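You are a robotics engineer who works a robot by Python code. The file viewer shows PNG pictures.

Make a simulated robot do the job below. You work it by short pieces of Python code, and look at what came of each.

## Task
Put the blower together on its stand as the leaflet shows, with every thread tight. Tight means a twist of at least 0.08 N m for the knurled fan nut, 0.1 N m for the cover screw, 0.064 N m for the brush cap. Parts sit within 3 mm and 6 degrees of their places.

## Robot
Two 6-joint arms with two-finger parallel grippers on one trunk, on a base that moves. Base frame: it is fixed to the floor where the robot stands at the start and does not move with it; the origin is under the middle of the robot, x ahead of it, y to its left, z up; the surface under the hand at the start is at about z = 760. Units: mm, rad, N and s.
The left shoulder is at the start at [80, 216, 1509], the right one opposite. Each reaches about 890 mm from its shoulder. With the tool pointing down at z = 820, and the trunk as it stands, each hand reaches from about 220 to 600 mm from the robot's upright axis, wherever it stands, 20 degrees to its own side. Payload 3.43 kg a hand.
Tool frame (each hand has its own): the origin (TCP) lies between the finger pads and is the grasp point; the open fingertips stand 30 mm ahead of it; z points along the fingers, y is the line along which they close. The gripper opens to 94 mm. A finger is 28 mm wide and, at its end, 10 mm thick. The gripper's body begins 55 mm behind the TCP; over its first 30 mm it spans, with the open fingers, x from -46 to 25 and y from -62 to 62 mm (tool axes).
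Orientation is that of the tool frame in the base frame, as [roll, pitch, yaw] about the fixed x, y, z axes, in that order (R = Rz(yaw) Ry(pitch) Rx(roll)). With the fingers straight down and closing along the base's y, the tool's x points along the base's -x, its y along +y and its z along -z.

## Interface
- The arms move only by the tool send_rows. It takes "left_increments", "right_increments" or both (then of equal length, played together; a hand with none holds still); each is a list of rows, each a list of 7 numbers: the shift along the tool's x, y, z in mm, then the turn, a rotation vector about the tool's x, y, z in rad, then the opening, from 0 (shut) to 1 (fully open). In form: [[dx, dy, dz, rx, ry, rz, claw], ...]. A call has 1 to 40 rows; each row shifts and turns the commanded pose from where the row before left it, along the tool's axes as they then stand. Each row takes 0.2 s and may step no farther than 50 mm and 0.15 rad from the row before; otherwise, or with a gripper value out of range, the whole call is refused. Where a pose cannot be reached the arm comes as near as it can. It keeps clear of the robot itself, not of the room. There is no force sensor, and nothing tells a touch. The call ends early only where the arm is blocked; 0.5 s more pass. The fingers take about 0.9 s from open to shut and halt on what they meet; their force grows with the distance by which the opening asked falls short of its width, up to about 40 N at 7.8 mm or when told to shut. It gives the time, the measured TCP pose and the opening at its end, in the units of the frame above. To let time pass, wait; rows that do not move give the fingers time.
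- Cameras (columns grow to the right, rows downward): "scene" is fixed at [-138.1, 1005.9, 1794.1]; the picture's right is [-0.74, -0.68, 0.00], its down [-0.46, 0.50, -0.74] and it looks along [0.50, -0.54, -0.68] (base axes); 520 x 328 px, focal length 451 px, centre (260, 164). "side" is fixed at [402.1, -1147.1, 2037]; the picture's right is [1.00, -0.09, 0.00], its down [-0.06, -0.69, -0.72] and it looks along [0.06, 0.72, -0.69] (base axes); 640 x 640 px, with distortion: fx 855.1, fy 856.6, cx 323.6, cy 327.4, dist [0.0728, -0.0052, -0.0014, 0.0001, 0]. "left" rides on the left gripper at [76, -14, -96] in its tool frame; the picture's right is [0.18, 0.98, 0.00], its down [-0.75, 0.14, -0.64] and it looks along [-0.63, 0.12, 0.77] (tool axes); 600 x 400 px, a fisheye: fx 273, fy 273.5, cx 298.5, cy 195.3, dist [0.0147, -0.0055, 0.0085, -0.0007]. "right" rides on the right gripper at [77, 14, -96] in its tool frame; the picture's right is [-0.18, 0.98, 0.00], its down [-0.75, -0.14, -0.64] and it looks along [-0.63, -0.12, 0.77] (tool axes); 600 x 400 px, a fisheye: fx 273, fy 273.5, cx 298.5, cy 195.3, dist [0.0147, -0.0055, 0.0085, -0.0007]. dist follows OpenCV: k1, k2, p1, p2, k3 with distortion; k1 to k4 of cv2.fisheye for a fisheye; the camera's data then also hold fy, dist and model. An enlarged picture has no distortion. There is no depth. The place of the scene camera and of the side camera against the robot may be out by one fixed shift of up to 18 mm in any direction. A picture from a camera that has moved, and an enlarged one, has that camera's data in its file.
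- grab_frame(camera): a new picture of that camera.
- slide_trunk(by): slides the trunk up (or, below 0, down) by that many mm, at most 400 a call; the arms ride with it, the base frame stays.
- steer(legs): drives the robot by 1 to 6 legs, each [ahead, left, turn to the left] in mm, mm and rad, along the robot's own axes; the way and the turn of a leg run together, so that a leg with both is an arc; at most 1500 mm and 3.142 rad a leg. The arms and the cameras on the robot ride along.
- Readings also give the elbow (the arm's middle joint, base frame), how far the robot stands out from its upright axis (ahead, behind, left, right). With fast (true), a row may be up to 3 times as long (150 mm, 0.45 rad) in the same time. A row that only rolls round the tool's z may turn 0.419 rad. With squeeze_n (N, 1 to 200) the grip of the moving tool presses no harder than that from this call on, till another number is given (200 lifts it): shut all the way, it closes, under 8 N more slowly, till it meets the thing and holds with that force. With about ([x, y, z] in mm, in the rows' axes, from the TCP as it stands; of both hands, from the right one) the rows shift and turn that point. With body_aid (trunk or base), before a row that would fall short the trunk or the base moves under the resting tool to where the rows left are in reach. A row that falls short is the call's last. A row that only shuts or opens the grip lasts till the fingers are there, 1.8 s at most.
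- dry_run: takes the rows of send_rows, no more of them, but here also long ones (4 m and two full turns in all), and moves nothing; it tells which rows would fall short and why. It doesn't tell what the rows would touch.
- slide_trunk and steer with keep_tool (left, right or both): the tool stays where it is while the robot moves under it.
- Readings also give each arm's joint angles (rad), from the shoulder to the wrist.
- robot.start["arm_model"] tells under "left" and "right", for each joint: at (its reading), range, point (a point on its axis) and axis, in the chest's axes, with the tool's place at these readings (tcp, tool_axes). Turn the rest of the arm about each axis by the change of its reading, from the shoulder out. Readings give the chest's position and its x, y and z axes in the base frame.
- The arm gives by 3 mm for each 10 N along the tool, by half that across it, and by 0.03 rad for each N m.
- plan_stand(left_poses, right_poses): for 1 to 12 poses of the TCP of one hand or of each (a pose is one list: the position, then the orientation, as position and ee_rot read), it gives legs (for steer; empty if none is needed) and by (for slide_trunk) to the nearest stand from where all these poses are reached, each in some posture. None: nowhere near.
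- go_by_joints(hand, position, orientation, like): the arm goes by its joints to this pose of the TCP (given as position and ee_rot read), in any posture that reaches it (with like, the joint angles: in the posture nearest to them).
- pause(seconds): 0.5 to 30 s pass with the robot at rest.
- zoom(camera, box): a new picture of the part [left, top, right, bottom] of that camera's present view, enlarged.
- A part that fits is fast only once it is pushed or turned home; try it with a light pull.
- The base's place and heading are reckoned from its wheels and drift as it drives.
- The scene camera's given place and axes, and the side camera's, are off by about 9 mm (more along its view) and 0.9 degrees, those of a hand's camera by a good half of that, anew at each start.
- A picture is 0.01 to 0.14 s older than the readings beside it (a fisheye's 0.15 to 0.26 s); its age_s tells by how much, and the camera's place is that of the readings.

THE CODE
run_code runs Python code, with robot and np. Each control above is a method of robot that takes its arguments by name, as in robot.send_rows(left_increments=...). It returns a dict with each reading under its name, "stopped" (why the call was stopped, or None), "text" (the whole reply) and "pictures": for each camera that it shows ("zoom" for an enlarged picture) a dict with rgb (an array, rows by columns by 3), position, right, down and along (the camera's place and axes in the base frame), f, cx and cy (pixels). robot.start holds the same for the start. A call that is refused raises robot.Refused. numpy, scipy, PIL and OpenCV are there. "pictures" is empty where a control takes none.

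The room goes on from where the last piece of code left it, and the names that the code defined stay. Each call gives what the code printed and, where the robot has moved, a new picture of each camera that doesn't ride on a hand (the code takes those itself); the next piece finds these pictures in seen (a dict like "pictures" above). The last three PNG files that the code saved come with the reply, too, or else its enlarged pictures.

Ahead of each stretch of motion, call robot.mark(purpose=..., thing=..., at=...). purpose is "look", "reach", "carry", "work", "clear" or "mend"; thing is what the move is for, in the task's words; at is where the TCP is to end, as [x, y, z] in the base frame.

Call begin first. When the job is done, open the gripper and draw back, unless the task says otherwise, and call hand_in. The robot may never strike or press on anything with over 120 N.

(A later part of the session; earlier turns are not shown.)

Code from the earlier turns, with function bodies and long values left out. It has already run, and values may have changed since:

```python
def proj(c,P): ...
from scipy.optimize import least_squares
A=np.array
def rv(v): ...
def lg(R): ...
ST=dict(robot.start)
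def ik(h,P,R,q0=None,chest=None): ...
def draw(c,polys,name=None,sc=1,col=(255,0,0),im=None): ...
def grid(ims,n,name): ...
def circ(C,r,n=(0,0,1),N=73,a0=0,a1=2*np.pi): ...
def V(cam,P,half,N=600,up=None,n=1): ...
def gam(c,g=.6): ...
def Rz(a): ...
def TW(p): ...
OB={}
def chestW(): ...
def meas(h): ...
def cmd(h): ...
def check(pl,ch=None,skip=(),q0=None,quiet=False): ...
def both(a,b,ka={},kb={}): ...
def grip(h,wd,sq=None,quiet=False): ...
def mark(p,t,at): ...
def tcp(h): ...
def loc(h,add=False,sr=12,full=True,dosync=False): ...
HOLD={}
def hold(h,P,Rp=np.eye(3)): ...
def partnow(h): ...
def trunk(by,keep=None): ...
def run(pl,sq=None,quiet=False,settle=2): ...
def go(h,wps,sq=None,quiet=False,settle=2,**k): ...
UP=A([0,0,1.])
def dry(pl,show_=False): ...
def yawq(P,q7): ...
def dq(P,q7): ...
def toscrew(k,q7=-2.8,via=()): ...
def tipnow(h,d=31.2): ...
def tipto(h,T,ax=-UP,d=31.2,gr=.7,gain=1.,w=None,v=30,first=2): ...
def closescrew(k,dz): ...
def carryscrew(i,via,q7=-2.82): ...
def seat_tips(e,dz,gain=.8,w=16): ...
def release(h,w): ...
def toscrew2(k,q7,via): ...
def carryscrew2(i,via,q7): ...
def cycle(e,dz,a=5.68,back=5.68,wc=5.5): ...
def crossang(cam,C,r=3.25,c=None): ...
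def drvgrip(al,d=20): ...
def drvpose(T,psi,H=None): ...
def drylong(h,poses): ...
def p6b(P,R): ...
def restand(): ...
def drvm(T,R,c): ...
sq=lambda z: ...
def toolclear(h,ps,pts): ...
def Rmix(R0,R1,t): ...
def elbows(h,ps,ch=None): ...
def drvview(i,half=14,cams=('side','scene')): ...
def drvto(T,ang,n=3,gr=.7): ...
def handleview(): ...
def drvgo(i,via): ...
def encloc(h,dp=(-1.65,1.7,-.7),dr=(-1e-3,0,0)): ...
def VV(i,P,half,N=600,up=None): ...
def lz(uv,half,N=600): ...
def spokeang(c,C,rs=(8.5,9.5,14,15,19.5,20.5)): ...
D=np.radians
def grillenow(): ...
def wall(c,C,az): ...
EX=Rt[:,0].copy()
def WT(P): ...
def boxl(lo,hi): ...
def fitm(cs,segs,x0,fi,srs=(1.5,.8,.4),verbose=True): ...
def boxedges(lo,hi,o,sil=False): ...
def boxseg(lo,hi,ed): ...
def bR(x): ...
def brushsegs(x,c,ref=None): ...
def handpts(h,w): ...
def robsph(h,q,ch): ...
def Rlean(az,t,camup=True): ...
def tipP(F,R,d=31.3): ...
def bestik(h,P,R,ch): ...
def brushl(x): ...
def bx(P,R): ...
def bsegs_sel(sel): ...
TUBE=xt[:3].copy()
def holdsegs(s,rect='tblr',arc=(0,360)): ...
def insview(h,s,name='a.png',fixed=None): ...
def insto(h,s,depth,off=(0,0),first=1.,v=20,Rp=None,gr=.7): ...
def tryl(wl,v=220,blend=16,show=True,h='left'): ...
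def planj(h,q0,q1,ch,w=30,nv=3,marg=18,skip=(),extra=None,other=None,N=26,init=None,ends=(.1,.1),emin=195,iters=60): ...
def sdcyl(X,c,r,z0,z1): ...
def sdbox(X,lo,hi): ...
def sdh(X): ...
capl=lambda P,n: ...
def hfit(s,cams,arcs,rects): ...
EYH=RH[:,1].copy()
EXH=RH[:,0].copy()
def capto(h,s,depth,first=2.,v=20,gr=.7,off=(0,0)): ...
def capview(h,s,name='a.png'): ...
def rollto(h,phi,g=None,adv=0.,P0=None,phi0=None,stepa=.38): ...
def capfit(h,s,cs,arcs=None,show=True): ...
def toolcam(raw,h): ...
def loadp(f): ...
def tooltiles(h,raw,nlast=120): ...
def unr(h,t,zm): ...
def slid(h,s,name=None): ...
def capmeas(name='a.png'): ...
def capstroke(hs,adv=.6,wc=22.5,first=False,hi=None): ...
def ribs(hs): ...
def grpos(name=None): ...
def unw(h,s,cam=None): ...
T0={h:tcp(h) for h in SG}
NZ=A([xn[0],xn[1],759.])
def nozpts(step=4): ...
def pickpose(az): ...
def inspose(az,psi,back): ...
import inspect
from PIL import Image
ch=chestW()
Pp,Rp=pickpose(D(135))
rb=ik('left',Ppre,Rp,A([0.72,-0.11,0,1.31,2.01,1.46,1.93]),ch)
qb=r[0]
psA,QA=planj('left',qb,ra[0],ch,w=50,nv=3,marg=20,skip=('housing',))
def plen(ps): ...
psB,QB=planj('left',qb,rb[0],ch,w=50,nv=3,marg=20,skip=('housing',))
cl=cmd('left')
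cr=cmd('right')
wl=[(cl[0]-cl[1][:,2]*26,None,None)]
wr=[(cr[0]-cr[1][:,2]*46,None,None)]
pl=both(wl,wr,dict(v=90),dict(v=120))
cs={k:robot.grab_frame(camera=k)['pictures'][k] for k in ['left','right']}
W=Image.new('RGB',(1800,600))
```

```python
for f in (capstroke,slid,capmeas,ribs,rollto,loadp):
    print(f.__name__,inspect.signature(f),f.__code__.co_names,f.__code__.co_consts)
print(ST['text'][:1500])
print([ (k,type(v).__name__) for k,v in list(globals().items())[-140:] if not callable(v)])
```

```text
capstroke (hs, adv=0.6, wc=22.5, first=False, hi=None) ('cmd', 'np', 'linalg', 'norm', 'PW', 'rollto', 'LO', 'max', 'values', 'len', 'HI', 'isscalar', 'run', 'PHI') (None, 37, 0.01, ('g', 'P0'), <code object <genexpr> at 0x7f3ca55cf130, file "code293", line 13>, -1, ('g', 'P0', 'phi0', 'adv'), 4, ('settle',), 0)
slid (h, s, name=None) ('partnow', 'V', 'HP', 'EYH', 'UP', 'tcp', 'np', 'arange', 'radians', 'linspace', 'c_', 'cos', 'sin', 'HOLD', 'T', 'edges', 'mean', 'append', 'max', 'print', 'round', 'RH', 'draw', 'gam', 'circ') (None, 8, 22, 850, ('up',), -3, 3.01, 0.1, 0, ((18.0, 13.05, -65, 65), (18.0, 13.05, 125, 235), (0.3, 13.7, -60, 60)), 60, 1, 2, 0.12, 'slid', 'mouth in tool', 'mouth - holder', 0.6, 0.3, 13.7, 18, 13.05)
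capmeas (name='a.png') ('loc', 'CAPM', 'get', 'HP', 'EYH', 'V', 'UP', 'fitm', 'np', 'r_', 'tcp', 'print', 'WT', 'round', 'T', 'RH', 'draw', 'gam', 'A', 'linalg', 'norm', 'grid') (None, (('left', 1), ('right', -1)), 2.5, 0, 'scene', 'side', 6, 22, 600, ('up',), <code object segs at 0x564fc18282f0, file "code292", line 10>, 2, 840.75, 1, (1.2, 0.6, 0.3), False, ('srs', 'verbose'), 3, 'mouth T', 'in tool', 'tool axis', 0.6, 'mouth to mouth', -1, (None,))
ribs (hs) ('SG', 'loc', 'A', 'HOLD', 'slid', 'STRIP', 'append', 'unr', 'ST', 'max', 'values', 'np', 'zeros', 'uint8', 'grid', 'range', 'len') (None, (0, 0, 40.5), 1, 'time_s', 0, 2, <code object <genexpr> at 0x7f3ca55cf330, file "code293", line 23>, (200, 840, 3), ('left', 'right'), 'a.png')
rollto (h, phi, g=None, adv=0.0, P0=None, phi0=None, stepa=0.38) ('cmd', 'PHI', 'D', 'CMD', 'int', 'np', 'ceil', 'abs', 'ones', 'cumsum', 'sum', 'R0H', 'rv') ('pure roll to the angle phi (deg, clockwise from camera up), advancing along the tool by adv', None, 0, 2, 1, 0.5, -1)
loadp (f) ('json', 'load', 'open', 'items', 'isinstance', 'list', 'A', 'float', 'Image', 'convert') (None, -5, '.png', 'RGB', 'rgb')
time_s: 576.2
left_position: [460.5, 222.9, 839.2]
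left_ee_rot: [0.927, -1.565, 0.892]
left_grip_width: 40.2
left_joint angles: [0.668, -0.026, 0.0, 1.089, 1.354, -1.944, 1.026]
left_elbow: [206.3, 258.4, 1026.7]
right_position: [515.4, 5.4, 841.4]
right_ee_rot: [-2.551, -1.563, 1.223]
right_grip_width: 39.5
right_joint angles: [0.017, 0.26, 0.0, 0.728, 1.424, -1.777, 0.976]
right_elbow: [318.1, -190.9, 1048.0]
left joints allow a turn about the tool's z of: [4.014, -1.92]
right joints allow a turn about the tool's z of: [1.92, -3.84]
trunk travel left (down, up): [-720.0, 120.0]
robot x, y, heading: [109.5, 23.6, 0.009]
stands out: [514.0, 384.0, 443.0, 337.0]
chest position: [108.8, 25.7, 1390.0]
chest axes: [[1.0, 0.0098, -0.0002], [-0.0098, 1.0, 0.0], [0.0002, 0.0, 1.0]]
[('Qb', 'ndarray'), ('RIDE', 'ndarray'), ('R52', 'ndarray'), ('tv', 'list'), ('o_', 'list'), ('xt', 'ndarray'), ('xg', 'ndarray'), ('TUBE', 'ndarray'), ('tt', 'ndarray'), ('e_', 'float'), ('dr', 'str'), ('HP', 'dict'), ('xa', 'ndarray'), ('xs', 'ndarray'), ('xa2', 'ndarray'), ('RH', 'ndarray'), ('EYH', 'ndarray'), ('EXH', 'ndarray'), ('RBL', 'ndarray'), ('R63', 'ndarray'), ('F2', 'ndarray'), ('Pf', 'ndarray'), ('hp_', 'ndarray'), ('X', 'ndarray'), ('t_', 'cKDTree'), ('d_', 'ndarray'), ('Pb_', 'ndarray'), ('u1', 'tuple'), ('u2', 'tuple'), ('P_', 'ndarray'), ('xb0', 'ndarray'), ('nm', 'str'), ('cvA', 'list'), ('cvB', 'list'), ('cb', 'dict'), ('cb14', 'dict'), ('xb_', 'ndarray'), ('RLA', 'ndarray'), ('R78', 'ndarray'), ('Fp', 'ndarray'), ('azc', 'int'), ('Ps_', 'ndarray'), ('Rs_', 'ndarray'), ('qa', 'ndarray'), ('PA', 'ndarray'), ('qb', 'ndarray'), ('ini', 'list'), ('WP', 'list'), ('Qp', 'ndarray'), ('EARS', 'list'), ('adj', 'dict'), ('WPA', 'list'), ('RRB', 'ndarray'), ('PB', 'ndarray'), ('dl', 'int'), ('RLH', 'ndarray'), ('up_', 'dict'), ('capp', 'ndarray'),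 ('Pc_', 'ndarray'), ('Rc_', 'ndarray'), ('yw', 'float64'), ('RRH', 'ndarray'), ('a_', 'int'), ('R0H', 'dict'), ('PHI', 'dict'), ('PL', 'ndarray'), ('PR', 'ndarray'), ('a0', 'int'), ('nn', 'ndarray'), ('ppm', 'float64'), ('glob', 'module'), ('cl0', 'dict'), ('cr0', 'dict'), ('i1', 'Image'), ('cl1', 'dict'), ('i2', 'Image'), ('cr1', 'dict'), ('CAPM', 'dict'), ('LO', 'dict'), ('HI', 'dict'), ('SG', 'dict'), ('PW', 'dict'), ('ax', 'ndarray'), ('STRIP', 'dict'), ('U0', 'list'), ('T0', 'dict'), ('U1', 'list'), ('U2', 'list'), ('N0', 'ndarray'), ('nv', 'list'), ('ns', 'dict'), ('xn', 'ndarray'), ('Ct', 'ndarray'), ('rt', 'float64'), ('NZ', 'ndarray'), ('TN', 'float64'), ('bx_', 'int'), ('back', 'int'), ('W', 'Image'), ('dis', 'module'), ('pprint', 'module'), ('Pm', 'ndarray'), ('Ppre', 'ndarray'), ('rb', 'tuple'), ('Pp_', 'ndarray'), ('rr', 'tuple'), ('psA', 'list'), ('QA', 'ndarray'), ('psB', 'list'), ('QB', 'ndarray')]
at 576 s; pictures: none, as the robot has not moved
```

```python
n=len(psA)
wl=[]
for i,p in enumerate(psA[1:],1):
    s=i/(n-1)
    dz=8*np.sin(np.pi*s)
    wl.append((p[0]+A([0,0,dz]),p[1],40+26*min(1,max(0,(s-0.25)/0.5))))
pl=tryl(wl,v=220,blend=16)
print(type(pl))
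```

```text
left rows 27 ikerr (0.0, 26) margin (0.05, 5) dq 0.12 q [ 0.55 -0.12  0.    1.4  -1.07 -1.64 -1.21] {'housing': (32, 0), 'nozzle': (25, 26), 'driver': (44, 19), 'tails': (27, 0), 'table_arm': (40, 0), 'table': (22, 19)}
min elbow radius 225 every row is in reach
<class 'list'>
at 576 s; pictures: scene, side
```

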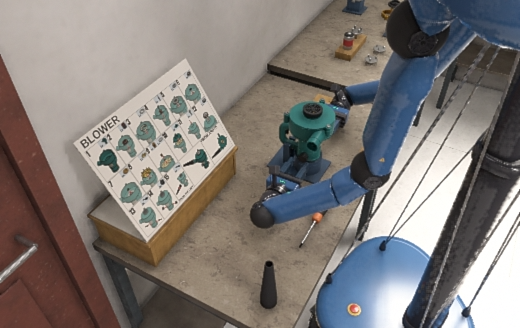

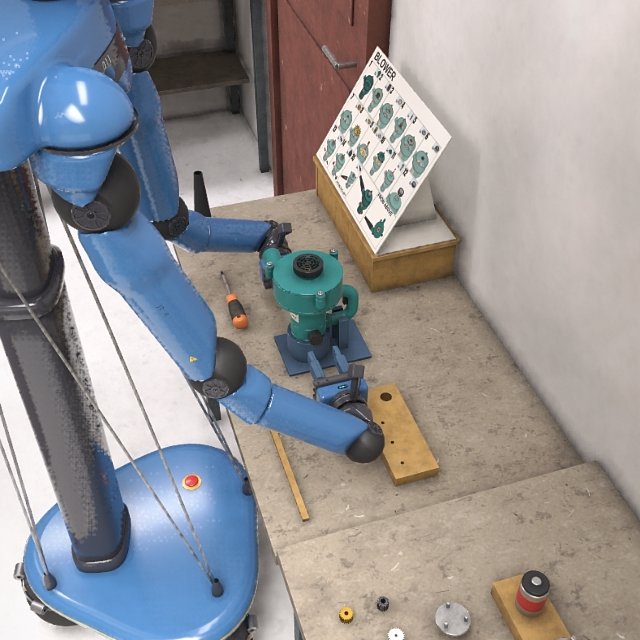

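```python
PLS=pl
loc('left')
cT=[V('left',TUBE,30,700,up=UP),V('scene',TUBE,30,700,up=UP),V('side',TUBE,30,700,up=UP)]
ims=[draw(gam(c,0.6),[circ(TUBE,18,EYH),circ(TUBE-EYH*20,18,EYH)]) for c in cT]
grid(ims,3,'a.png')
print(grpos())
```

```text
loc left (87, 0.11, array([0.06, 0.04, 0.04])) d [-1.84 -0.69 -2.72] [-0.6 -0.2 -0.8] tcp [463.7  225.81 839.75] -cmd [-0.28 -1.   -0.12] [-0.5  5.4  0.6]
grille moved [-0.46 -0.55  0.09]
(array([489.511, 126.133, 997.758]), [<PIL.Image.Image image mode=RGB size=500x500 at 0x7F3CA53AAAD0>, <PIL.Image.Image image mode=RGB size=500x500 at 0x7F3CA53A9E50>])
at 576 s; pictures: none, as the robot has not moved
```

```python
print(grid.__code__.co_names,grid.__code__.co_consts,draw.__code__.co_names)
print(type(ims[0]))
g=grid(ims,3,'a.png'); print(type(g))
import os; print([(f,os.path.getmtime(f)) for f in os.listdir('.') if f.startswith('a.')])
```

```text
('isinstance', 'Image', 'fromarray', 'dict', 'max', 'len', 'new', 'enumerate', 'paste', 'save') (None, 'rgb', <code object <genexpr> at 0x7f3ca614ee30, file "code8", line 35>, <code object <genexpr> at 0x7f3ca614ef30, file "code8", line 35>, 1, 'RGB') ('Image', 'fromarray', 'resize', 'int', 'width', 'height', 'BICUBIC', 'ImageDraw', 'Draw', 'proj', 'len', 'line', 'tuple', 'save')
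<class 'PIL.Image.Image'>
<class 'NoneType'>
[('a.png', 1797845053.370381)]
at 576 s; pictures: none, as the robot has not moved
```

```python
grid([i.resize((600,600)) for i in ims],3,'a.png')
```

```text
at 576 s; pictures: a.png
```

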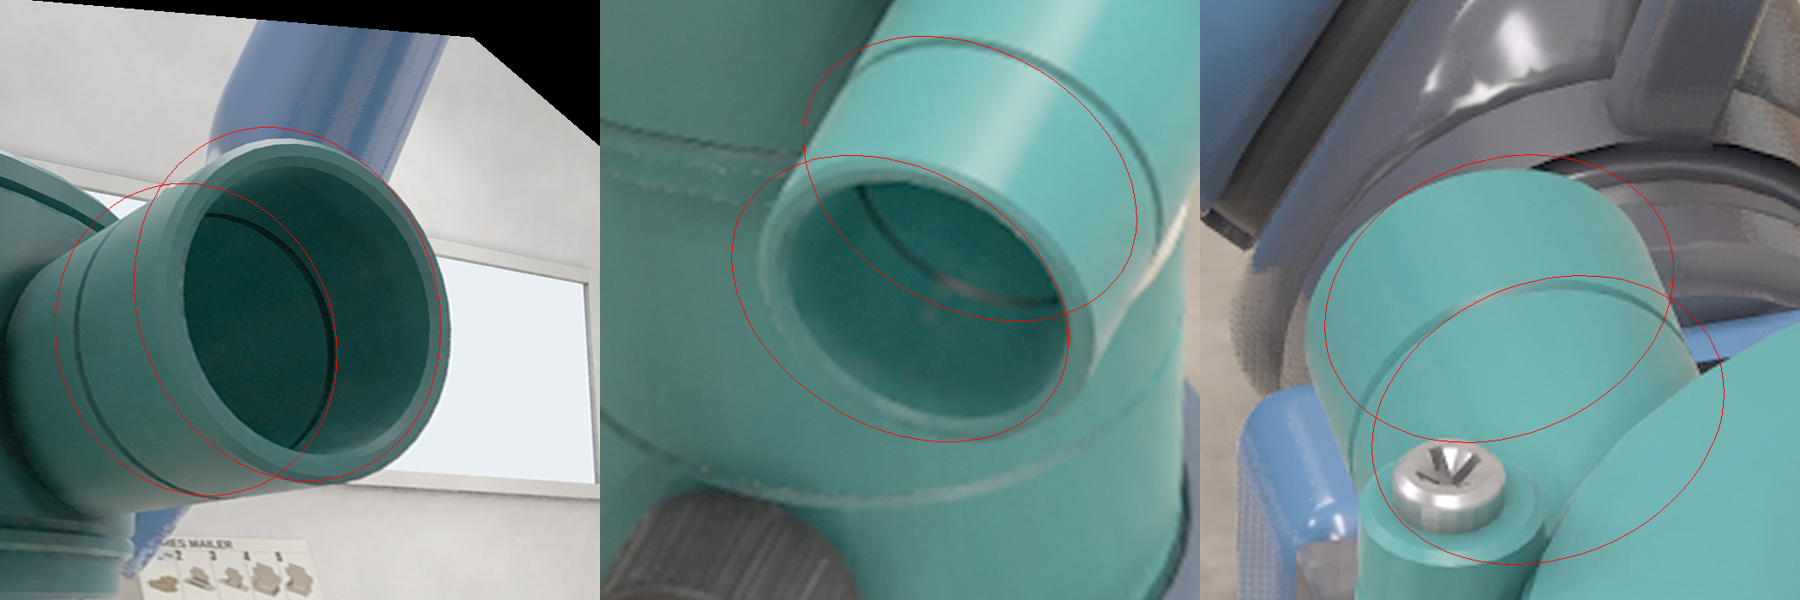

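```python
from scipy.ndimage import map_coordinates, gaussian_filter
def gray(c,s=1.5):
    key='_g%g'%s
    if key not in c: c[key]=gaussian_filter(np.log(c['rgb'].astype(float).mean(2)+8),s)
    return c[key]
def axcirc(C,n,r,a0,a1,N=40):
    n=A(n)/np.linalg.norm(n); u=UP-n*(UP@n) if abs(n[2])<0.9 else EX-n*(EX@n); u/=np.linalg.norm(u); v=np.cross(n,u)
    t=np.radians(np.linspace(a0,a1,N))
    return A(C)+r*(np.outer(np.cos(t),u)+np.outer(np.sin(t),v))
def efit(model,x0,fi,srs=(25,12,6),verb=True,prior=None):
    """model(x)-> list of (cam,pts3d,kind); kind 'dark' line, 'edge' any, +1/-1 signed along left normal"""
    x=A(x0,).astype(float).copy()
    for sr in srs:
        ob=[]
        for c,P,kind in model(x):
            uv=proj(c,P); t=np.gradient(uv,axis=0); t/=np.linalg.norm(t,axis=1)[:,None]+1e-9; nn=np.c_[t[:,1],-t[:,0]]
            s=np.arange(-sr,sr+.01,.25); pp=uv[:,None,:]+s[None,:,None]*nn[:,None,:]
            I=map_coordinates(gray(c),[pp[...,1],pp[...,0]],order=1,mode='nearest')
            g=np.gradient(I,axis=1)
            if kind=='dark': sc=np.gradient(gaussian_filter(g,(0,6)),axis=1)
            elif kind=='edge': sc=np.abs(g)
            else: sc=g*kind
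            sc=gaussian_filter(sc,(0.7,0))
            k=sc.argmax(1); ok=(k>0)&(k<len(s)-1)
            ob.append((uv+s[k][:,None]*nn,nn,ok))
        def res(y):
            xx=x.copy(); xx[fi]=y
            r=[(((proj(c,P)-o[0])*o[1]).sum(1))[o[2]] for (c,P,kind),o in zip(model(xx),ob)]
            if prior is not None: r.append(prior(xx))
            return np.concatenate(r)
        so=least_squares(res,x[fi],loss='soft_l1',f_scale=1.0); x[fi]=so.x
    if verb:
        print('fit',np.round(x,2),'med',[round(float(np.median((((proj(c,P)-o[0])*o[1]).sum(1))[o[2]])),1) if o[2].any() else None for (c,P,k),o in zip(model(x),ob)],'rms',round(float(np.median(abs(so.fun))),2))
    return x
def mdraw(model,x,cams,g=0.6):
    return [draw(gam(c,g),[P for cc,P,k in model(x) if cc is c]) for c in cams]
def tubem(x):
    C=x[:3]; n=Rz(x[6])@EYH
    return [(cT[0],axcirc(C,n,x[3],0,360,60),'edge'),(cT[0],axcirc(C-n*x[4],n,18,60,150),'dark'),(cT[0],axcirc(C-n*x[5],n,18,-170,-10),'edge'),
            (cT[1],axcirc(C,n,x[3],0,360,60),'edge'),(cT[1],axcirc(C-n*x[4],n,18,-90,50),'dark'),
            (cT[2],axcirc(C-n*x[4],n,18,-80,30),'dark'),(cT[2],axcirc(C-n*x[5],n,18,-60,20),'edge')]
x0=np.r_[TUBE-EXH*1.7-EYH*0.6,15,20,1,0]
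xT=efit(tubem,x0,[0,1,2,3,4,5],srs=(12,6,4))
print(WT(xT[:3]))
grid([i.resize((600,600)) for i in mdraw(tubem,xT,cT)],3,'a.png')
```

```text
fit [419.35 216.06 949.86  14.87  19.06   0.31   0.  ] med [-0.0, -0.2, -0.1, -0.2, 0.2, -0.1, -0.2] rms 0.32
[-46.778 103.523 949.863]
at 576 s; pictures: a.png
```

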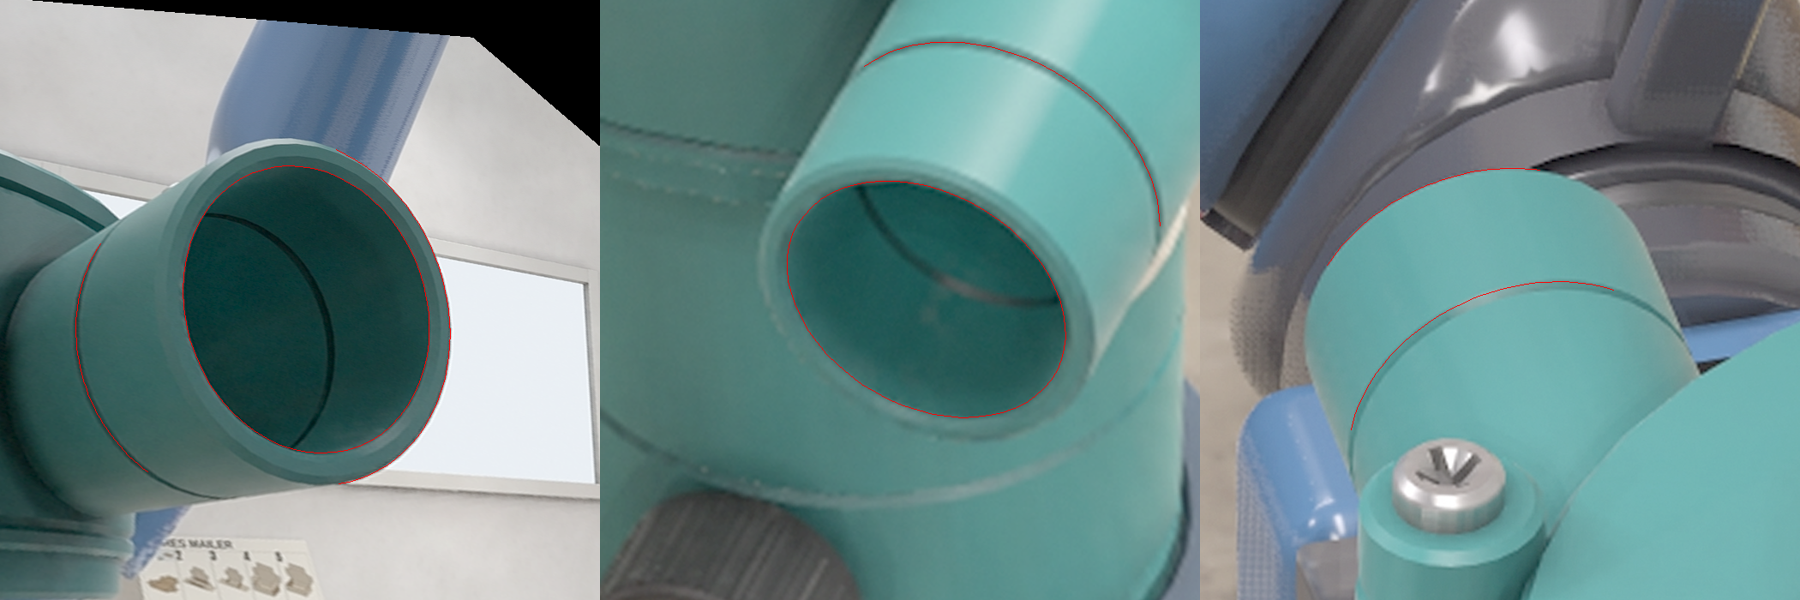

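```python
xT2=efit(tubem,xT,[0,1,2,3,4,5,6],srs=(5,4)); print(xT2)
TUBE0=TUBE.copy(); TUBE=xT[:3].copy()
mark('reach','nozzle',Pp)
r_=run({'left':PLS},settle=3)
loc('left')
cN=[V('left',NZ+A([0,0,22]),45,600,up=UP),V('scene',NZ+A([0,0,60]),100,600,up=UP),V('left',NZ+A([0,0,80]),100,600,up=UP)]
pol_=[circ(NZ,21.7),circ(NZ+A([0,0,20]),21.7),circ(NZ+A([0,0,160]),10)]
grid([draw(gam(c,0.5),pol_) for c in cN],3,'a.png')
```

```text
fit [419.34 216.06 949.86  14.87  19.02   0.29   0.  ] med [0.0, -0.2, -0.0, -0.2, 0.1, -0.2, -0.2] rms 0.25
[419.342 216.057 949.86   14.875  19.021   0.292   0.002]
left t 582.3 pos [306.3 528.5 812.5] err [1.2 0.1 1.2] [-0.  0.  0.] w 66.0 q [ 0.55 -0.12  0.    1.41 -1.07 -1.65 -1.22] chest z 1390.0
loc left (70, 0.14, array([0.05, 0.06, 0.04])) d [-1.21 -2.94 -0.01] [0.  2.5 3. ] tcp [306.76 525.47 813.12] -cmd [ 1.66 -2.89  1.78] [ 1.9  3.4 -0.6]
at 582 s; pictures: scene, side, a.png
```

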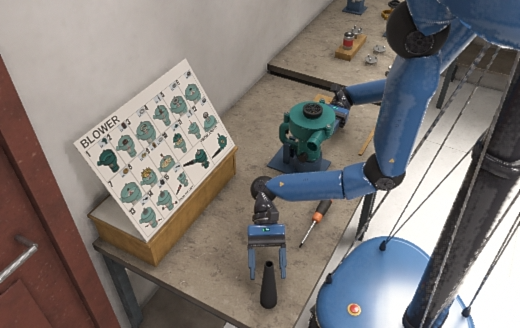

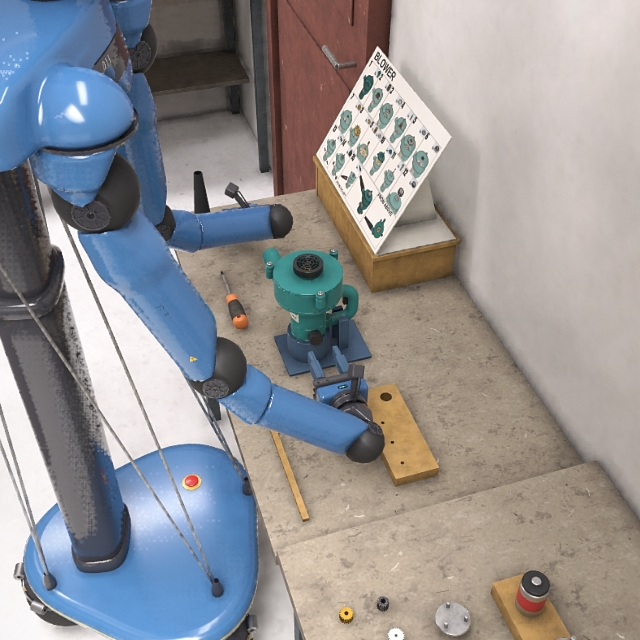

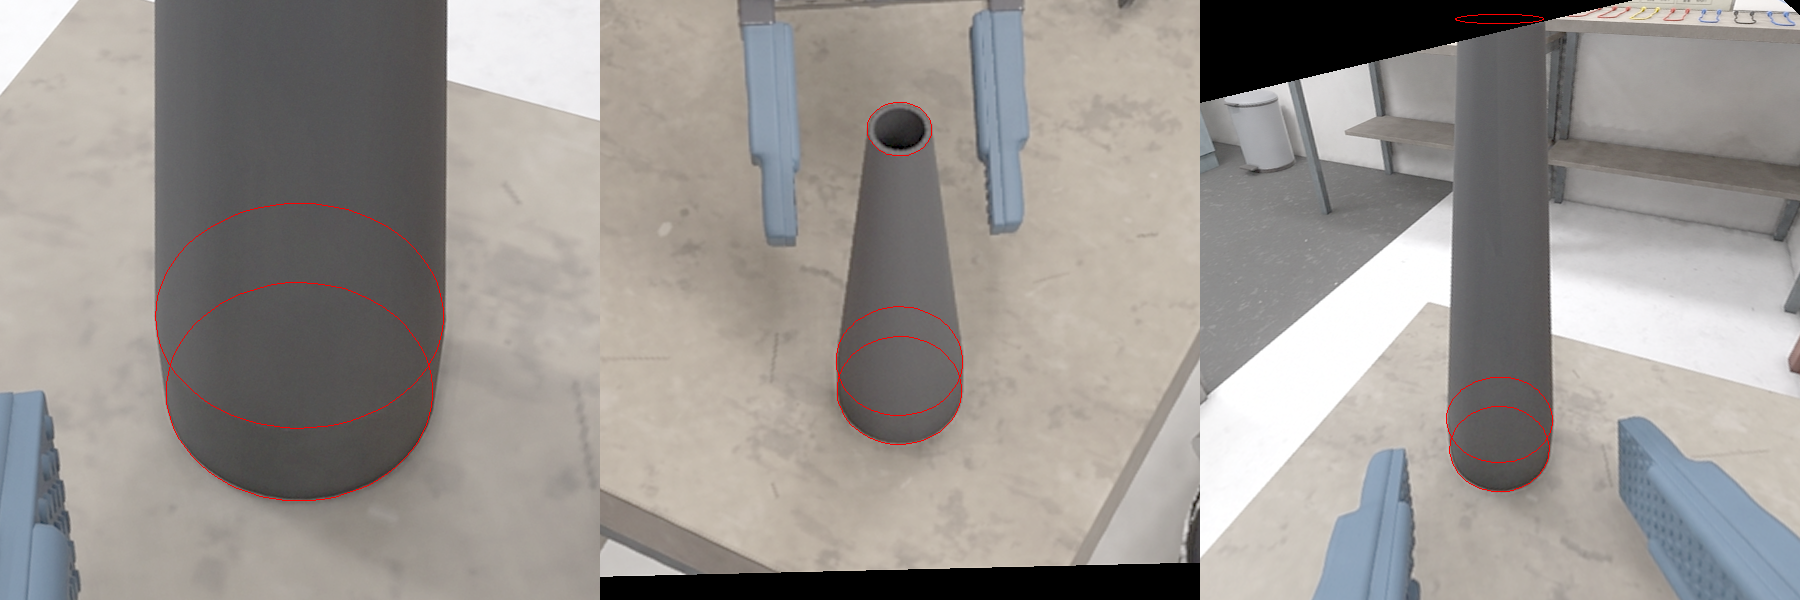

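```python
t_=tcp('left'); c_=cmd('left')
e=t_[0]-c_[0]; er=lg(t_[1]@c_[1].T)
Pt=Pp-e*A([1,1,0.6]); Rt=rv(-0.7*er)@Rp
r_=go('left',[(Pt,Rt,None)],settle=3,v=110)
loc('left')
t_=tcp('left'); print('tcp - wanted (tool axes)',Rp.T@(t_[0]-Pp),'world',t_[0]-Pp,lg(t_[1]@Rp.T)*1000)
cN=[V('left',NZ+A([0,0,22]),45,600,up=UP),V('scene',NZ+A([0,0,20]),60,600,up=UP)]
grid([draw(gam(c,0.5),pol_) for c in cN],2,'a.png')
```

```text
left t 583.8 pos [270.4 564.7 787.5] err [ 1.9 -1.5  1.3] [ 1.  2. -0.] w 66.0 q [ 0.73 -0.1   0.    1.31 -1.13 -1.45 -1.22] chest z 1390.0
loc left (31, 0.09, array([0.06, 0.12, 0.06])) d [ 1.77 -2.21 -1.13] [2.2 1.5 1.1] tcp [270.94 563.05 787.68] -cmd [ 2.45 -3.16  1.51] [ 2.8  4.8 -0.1]
tcp - wanted (tool axes) [ 0.073  0.375 -0.866] world [ 0.793 -0.263  0.446] [1.461 2.379 0.373]
at 584 s; pictures: scene, side, a.png
```

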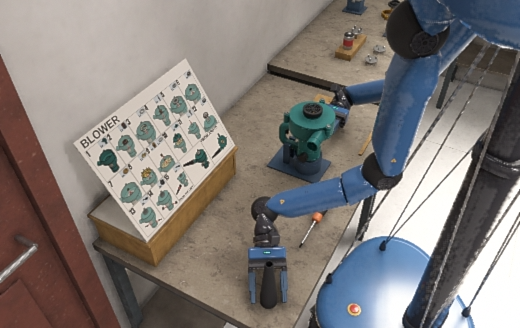

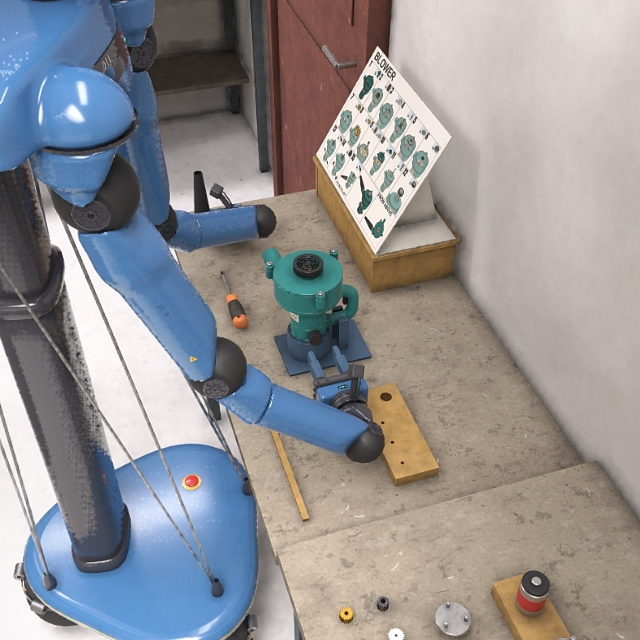

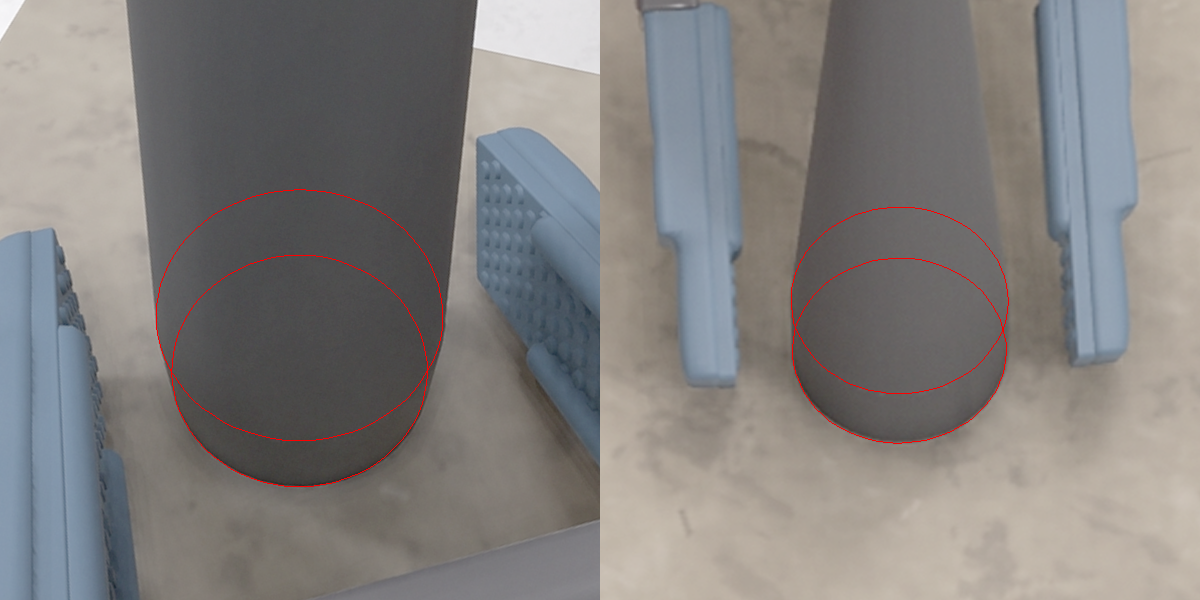

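```python
r_=grip('left',0,sq=200)
loc('left')
cN=[V('left',NZ+A([0,0,22]),45,600,up=UP),V('scene',NZ+A([0,0,20]),60,600,up=UP),V('scene',NZ+A([0,0,160]),30,600,up=UP)]
grid([draw(gam(c,0.5),pol_) for c in cN],3,'a.png')
```

```text
left t 585.0 pos [269.9 564.5 788.2] err [ 1.4 -1.7  2. ] [ 3.  2. -1.] w 42.1 q [ 0.73 -0.1   0.    1.31 -1.13 -1.46 -1.22] chest z 1390.1
loc left (32, 0.1, array([0.06, 0.11, 0.06])) d [ 0.78 -2.77 -1.58] [0.9 0.8 1.2] tcp [270.38 562.66 788.11] -cmd [ 1.89 -3.55  1.94] [ 4.8  4.7 -0.2]
at 585 s; pictures: scene, side, a.png
```

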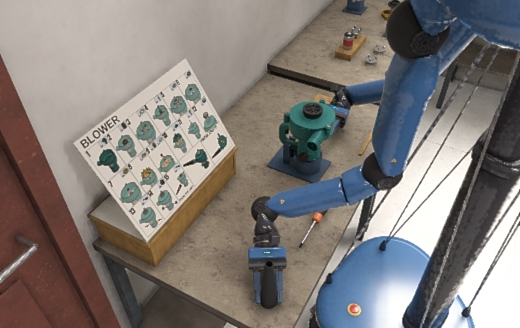

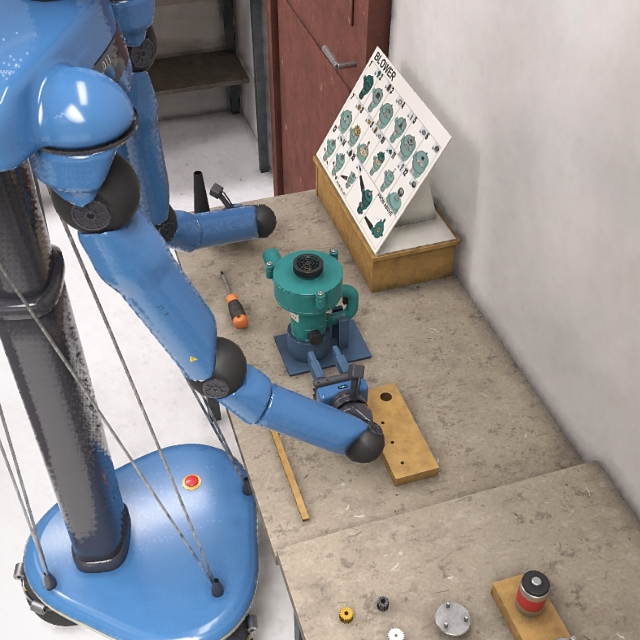

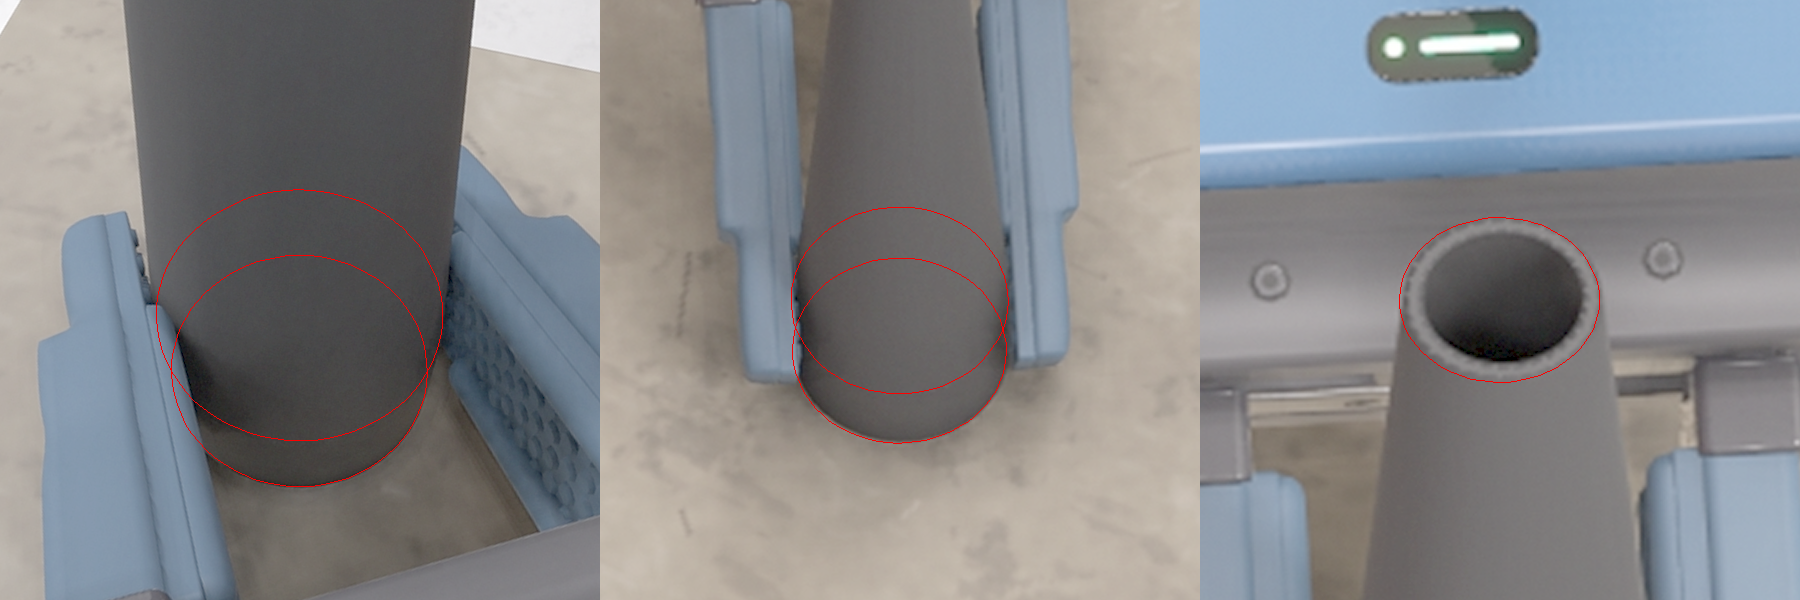

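```python
hold('left',NZ+A([0.1,0.1,0]),np.eye(3)); print(HOLD['left'])
OBN=OB.pop('nozzle')
Pg,Rg=tcp('left')
NPT=(OBN-Pg)@Rg
NIN=robot.grab_frame(camera='left')['pictures']['left']
NAX=Rz(0.002)@EYH
mT=Rg.T@(NZ+A([0.1,0.1,0])-Pg); aT=Rg.T@UP; print(mT,aT)
def ins(psi,back,C=None,n=None):
    C=TUBE if C is None else C; n=NAX if n is None else n
    yt=A([0,1.,0]); yt=yt-aT*(aT@yt); yt/=np.linalg.norm(yt)
    yw=np.cross(n,UP); yw/=np.linalg.norm(yw); yw=rv(n*psi)@yw
    R=np.c_[n,yw,np.cross(n,yw)]@np.c_[aT,yt,np.cross(aT,yt)].T
    return C+n*back-R@mT,R
print(ins(D(8),0)); print(inspose(D(135),D(8),0))
ch0=chestW()
def chz(z): return (A([ch0[0][0],ch0[0][1],z]),ch0[1])
for z in (1480,1495,1508):
  for psi in (0,4,8,12):
    o=[]
    for b in (-24,0,30):
        P,R=ins(D(psi),b); q,e=ik('left',P,R,A([0.3,-0.1,0,1.7,0,-1.9,1.5]),chz(z))
        o.append((np.round(q[[0,1,3,4,5,6]],2).tolist(),round(e,2),elbows('left',[(P,R,40)],chz(z))))
    print(z,psi,o)
```

```text
hold left [-19.93   0.42  25.67] [ 0.901  0.001 -0.435]
(array([-19.934,   0.419,  25.674]), array([[-0.308,  0.307,  0.901],
       [ 0.707,  0.707,  0.001],
       [-0.637,  0.637, -0.435]]))
[-19.934   0.419  25.674] [ 0.901  0.001 -0.435]
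(array([413.925, 244.706, 964.24 ]), array([[-0.274,  0.961, -0.018],
       [ 0.86 ,  0.237, -0.452],
       [-0.43 , -0.139, -0.892]]))
(array([414.572, 243.953, 963.555]), array([[-0.271,  0.962, -0.018],
       [ 0.859,  0.233, -0.455],
       [-0.434, -0.139, -0.89 ]]))
1480 0 [([1.87, -1.1, 2.28, 0.49, -1.58, 3.0], 155.08, [(-21, 186, -348)]), ([1.87, -1.04, 2.28, 0.5, -1.63, 3.0], 157.12, [(-15, 176, -349)]), ([1.87, -0.96, 2.27, 0.5, -1.68, 3.0], 159.87, [(-3, 168, -351)])]
1480 4 [([1.87, -1.11, 2.29, 0.47, -1.57, 3.0], 164.99, [(-7, 190, -352)]), ([1.87, -1.05, 2.29, 0.47, -1.62, 3.0], 167.09, [(-2, 182, -353)]), ([1.87, -0.97, 2.28, 0.47, -1.67, 3.0], 169.88, [(7, 176, -355)])]
1480 8 [([1.87, -1.12, 2.29, 0.44, -1.56, 3.0], 175.05, [(5, 194, -356)]), ([1.87, -1.06, 2.3, 0.44, -1.6, 3.0], 177.19, [(9, 188, -356)]), ([1.87, -0.98, 2.29, 0.44, -1.66, 3.0], 179.99, [(19, 183, -357)])]
1480 12 [([1.87, -1.13, 2.3, 0.41, -1.54, 3.0], 185.24, [(18, 198, -358)]), ([1.87, -1.06, 2.3, 0.41, -1.59, 3.0], 187.4, [(22, 194, -359)]), ([1.87, -0.98, 2.3, 0.41, -1.66, 3.0], 190.19, [(25, 188, -359)])]
1495 0 [([1.87, -1.07, 2.22, 0.49, -1.57, 3.0], 154.74, [(-21, 186, -348)]), ([1.87, -1.01, 2.22, 0.5, -1.61, 3.0], 156.65, [(-15, 176, -349)]), ([1.87, -0.94, 2.22, 0.5, -1.66, 3.0], 159.24, [(-3, 167, -351)])]
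1495 4 [([1.87, -1.08, 2.23, 0.47, -1.55, 3.0], 164.62, [(-8, 190, -352)]), ([1.87, -1.02, 2.23, 0.47, -1.6, 3.0], 166.6, [(-3, 182, -353)]), ([1.87, -0.94, 2.23, 0.47, -1.65, 3.0], 169.24, [(7, 175, -354)])]
1495 8 [([1.87, -1.09, 2.24, 0.44, -1.54, 3.0], 174.66, [(4, 194, -355)]), ([1.87, -1.03, 2.24, 0.44, -1.59, 3.0], 176.69, [(9, 188, -356)]), ([1.87, -0.95, 2.24, 0.44, -1.64, 3.0], 179.36, [(18, 183, -357)])]
1495 12 [([1.87, -1.1, 2.25, 0.41, -1.53, 3.0], 184.84, [(17, 198, -358)]), ([1.87, -1.04, 2.25, 0.41, -1.58, 3.0], 186.9, [(21, 193, -358)]), ([1.87, -0.96, 2.25, 0.41, -1.64, 3.0], 189.57, [(29, 190, -359)])]
1508 0 [([1.87, -1.04, 2.18, 0.49, -1.55, 3.0], 154.47, [(-21, 186, -348)]), ([1.87, -0.99, 2.18, 0.5, -1.59, 3.0], 156.28, [(-15, 176, -349)]), ([1.87, -0.91, 2.17, 0.5, -1.64, 3.0], 158.74, [(-3, 167, -351)])]
1508 4 [([1.87, -1.05, 2.19, 0.47, -1.54, 3.0], 164.31, [(-8, 190, -352)]), ([1.87, -1.0, 2.19, 0.47, -1.58, 3.0], 166.21, [(-3, 182, -353)]), ([1.87, -0.92, 2.18, 0.47, -1.63, 3.0], 168.73, [(7, 175, -354)])]
1508 8 [([1.87, -1.06, 2.2, 0.44, -1.52, 3.0], 174.33, [(4, 194, -355)]), ([1.87, -1.01, 2.2, 0.44, -1.57, 3.0], 176.29, [(9, 188, -356)]), ([1.87, -0.93, 2.19, 0.44, -1.62, 3.0], 178.84, [(18, 183, -357)])]
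1508 12 [([1.87, -1.07, 2.2, 0.42, -1.51, 3.0], 184.5, [(17, 198, -358)]), ([1.87, -1.02, 2.2, 0.42, -1.56, 3.0], 186.49, [(21, 193, -358)]), ([1.87, -0.94, 2.2, 0.42, -1.62, 3.0], 189.06, [(29, 190, -359)])]
at 585 s; pictures: none, as the robot has not moved
```

```python
print(bestik('left',*ins(D(8),0),chz(1500)))
for z in (1480,1495,1508):
  for psi in (0,4,8,12):
    o=[]
    for b in (-24,0,30):
        P,R=ins(D(psi),b); q,e=ik('left',P,R,A([0.0,-0.3,0,1.5,0.5,-1.9,-1.5]),chz(z))
        if e>0.5: q,e=ik('left',P,R,A([0.0,-0.3,0,1.5,0.5,-1.9,0.5]),chz(z))
        el=elbows('left',[(P,R,40)],chz(z))[0]
        o.append((np.round(q[[0,1,3,4,5,6]],2).tolist(),round(float(e),2)))
    print(z,psi,o)
```

```text
(array([ 0.378, -0.308,  0.   ,  2.005,  0.447, -1.872, -1.585]), 1.0895680270689842e-08)
1480 0 [([0.29, -0.39, 2.13, 0.46, -1.75, -1.54], 0.0), ([0.4, -0.38, 2.13, 0.46, -1.8, -1.64], 0.0), ([0.53, -0.36, 2.11, 0.45, -1.86, -1.76], 0.0)]
1480 4 [([0.28, -0.35, 2.1, 0.46, -1.82, -1.5], 0.0), ([0.39, -0.34, 2.1, 0.45, -1.87, -1.6], 0.0), ([0.51, -0.33, 2.09, 0.44, -1.92, -1.71], 0.0)]
1480 8 [([0.28, -0.31, 2.07, 0.47, -1.89, -1.46], 0.0), ([0.38, -0.31, 2.07, 0.46, -1.93, -1.56], 0.0), ([0.5, -0.29, 2.05, 0.44, -1.98, -1.67], 0.0)]
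1480 12 [([0.28, -0.27, 2.03, 0.48, -1.95, -1.43], 0.0), ([0.37, -0.27, 2.03, 0.46, -1.99, -1.52], 0.0), ([0.48, -0.27, 2.02, 0.43, -2.01, -1.63], 5.82)]
1495 0 [([0.29, -0.39, 2.09, 0.45, -1.7, -1.56], 0.0), ([0.4, -0.39, 2.08, 0.45, -1.75, -1.66], 0.0), ([0.53, -0.37, 2.07, 0.44, -1.82, -1.78], 0.0)]
1495 4 [([0.28, -0.35, 2.06, 0.46, -1.78, -1.52], 0.0), ([0.39, -0.35, 2.05, 0.45, -1.82, -1.62], 0.0), ([0.51, -0.33, 2.04, 0.43, -1.88, -1.73], 0.0)]
1495 8 [([0.28, -0.31, 2.03, 0.46, -1.84, -1.49], 0.0), ([0.38, -0.31, 2.02, 0.45, -1.89, -1.58], 0.0), ([0.5, -0.29, 2.01, 0.43, -1.94, -1.69], 0.0)]
1495 12 [([0.28, -0.28, 1.99, 0.47, -1.9, -1.45], 0.0), ([0.37, -0.27, 1.98, 0.45, -1.95, -1.54], 0.0), ([0.48, -0.25, 1.97, 0.42, -2.0, -1.65], 0.0)]
1508 0 [([0.29, -0.39, 2.05, 0.45, -1.67, -1.58], 0.0), ([0.4, -0.38, 2.04, 0.45, -1.72, -1.68], 0.0), ([0.53, -0.37, 2.03, 0.44, -1.78, -1.8], 0.0)]
1508 4 [([0.28, -0.35, 2.02, 0.45, -1.74, -1.54], 0.0), ([0.39, -0.35, 2.01, 0.44, -1.79, -1.64], 0.0), ([0.51, -0.33, 2.0, 0.43, -1.84, -1.75], 0.0)]
1508 8 [([0.28, -0.31, 1.98, 0.46, -1.81, -1.51], 0.0), ([0.38, -0.31, 1.98, 0.44, -1.85, -1.6], 0.0), ([0.5, -0.29, 1.97, 0.42, -1.9, -1.71], 0.0)]
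1508 12 [([0.28, -0.28, 1.95, 0.46, -1.87, -1.47], 0.0), ([0.37, -0.27, 1.94, 0.44, -1.91, -1.56], 0.0), ([0.48, -0.25, 1.93, 0.42, -1.96, -1.67], 0.0)]
at 585 s; pictures: none, as the robot has not moved
```

```python
mark('carry','nozzle',Pg+A([0,0,118]))
r_=trunk(118)
print(ST['chest position'],ST['left_grip_width'])
loc('left'); loc('right')
print(partnow('left'))
pn=partnow('left')
cN=[V('left',pn[0]+A([0,0,22]),45,600,up=UP),V('scene',pn[0]+A([0,0,70]),100,600,up=UP),V('right',TW([0,-76,962]),45,600,up=UP)]
pol2=[circ(pn[0],21.7,pn[1][:,2]),circ(pn[0]+pn[1][:,2]*20,21.7,pn[1][:,2]),circ(pn[0]+pn[1][:,2]*160,10,pn[1][:,2])]
grid([draw(gam(c,0.5),pol2) for c in cN[:2]]+[draw(gam(cN[2],0.6),[circ(TW([0,-76,z]),9) for z in (948,962,976)])],3,'a.png')
```

```text
left t 586.9 pos [270.1 565.3 904.2] err [ 1.6 -0.9  3.2] [ 4.  4. -2.] w 42.1 q [ 0.73 -0.11  0.    1.32 -1.13 -1.46 -1.23] chest z 1504.9
right t 586.9 pos [519.2   9.  960.6] err [0.6 4.  3.2] [-7.  3. -3.] w 39.5 q [ 0.02  0.25  0.    0.75  1.43 -1.78  0.99] chest z 1504.9
[109.0, 25.5, 1504.9] 42.1
loc left (4, 0.08, array([0.98, 0.74, 0.8 ])) d [-0.32 -3.46 -1.04] [-1.4  2.5  1.5] tcp [270.8  563.35 905.27] -cmd [ 2.31 -2.86  4.3 ] [ 2.9  6.8 -1.2]
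loc right (90, 0.16, array([0.1 , 0.09, 0.13])) d [ 0.87 -1.49 -1.1 ] [ 4.9 -2.8  1.1] tcp [518.99   6.38 958.44] -cmd [0.47 1.42 1.  ] [-0.6 -0.1 -1.1]
(array([260.839, 573.835, 876.161]), array([[ 1.   ,  0.001,  0.002],
       [-0.001,  1.   ,  0.002],
       [-0.002, -0.002,  1.   ]]))
at 587 s; pictures: scene, side, a.png
```

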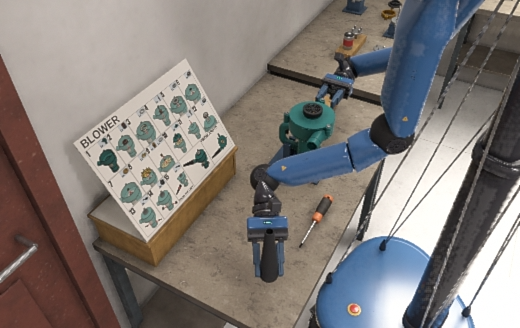

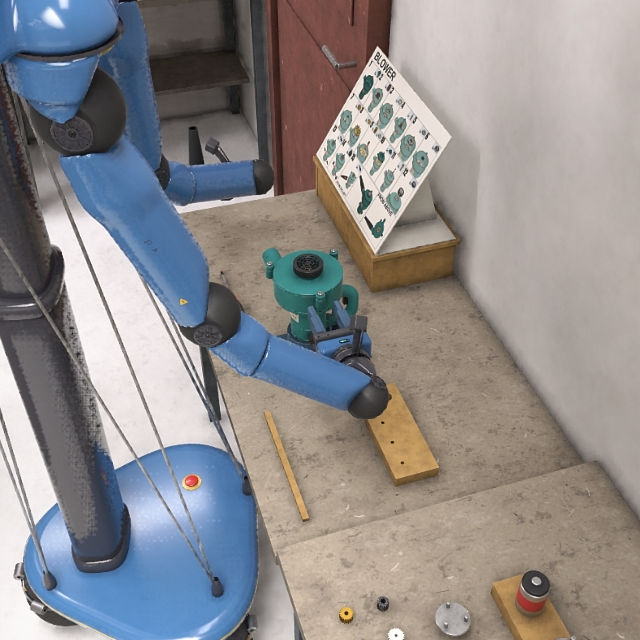

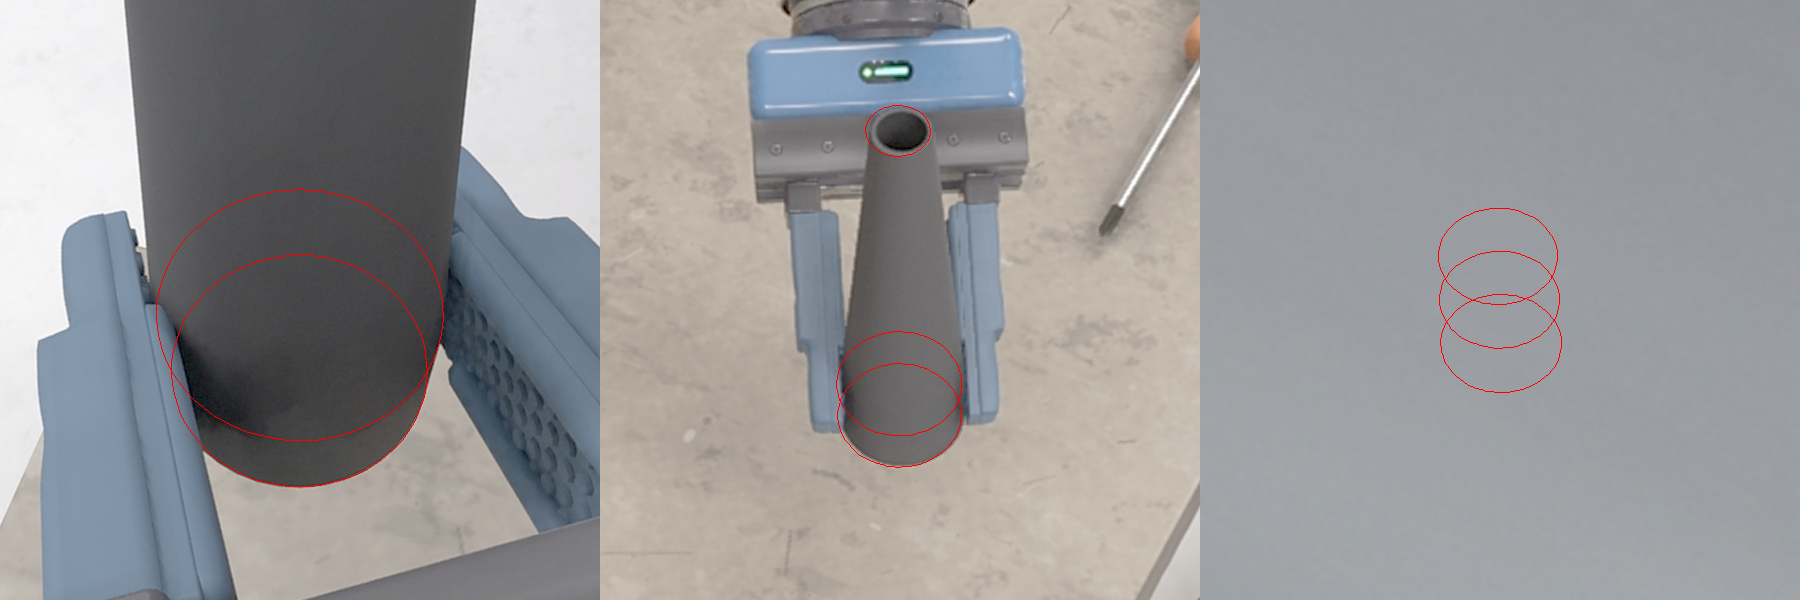

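```python
c=robot.grab_frame(camera='right')['pictures']['right']
c2=V('right',TW([0,-76,962]),45,600,up=UP)
W=Image.new('RGB',(1500,600)); W.paste(Image.fromarray(c['rgb']).resize((900,600)),(0,0))
W.paste(draw(gam(c2,0.6),[circ(TW([0,-76,z]),9) for z in (948,962,976)]),(900,0)); W.save('a.png')
print(c['position'],TW([0,-76,962]),c2['position'])
```

```text
[ 552.   -84.  1037.3] [-175.191  683.258 -424.039] [ 557.808  -78.68  1030.349]
at 587 s; pictures: a.png
```

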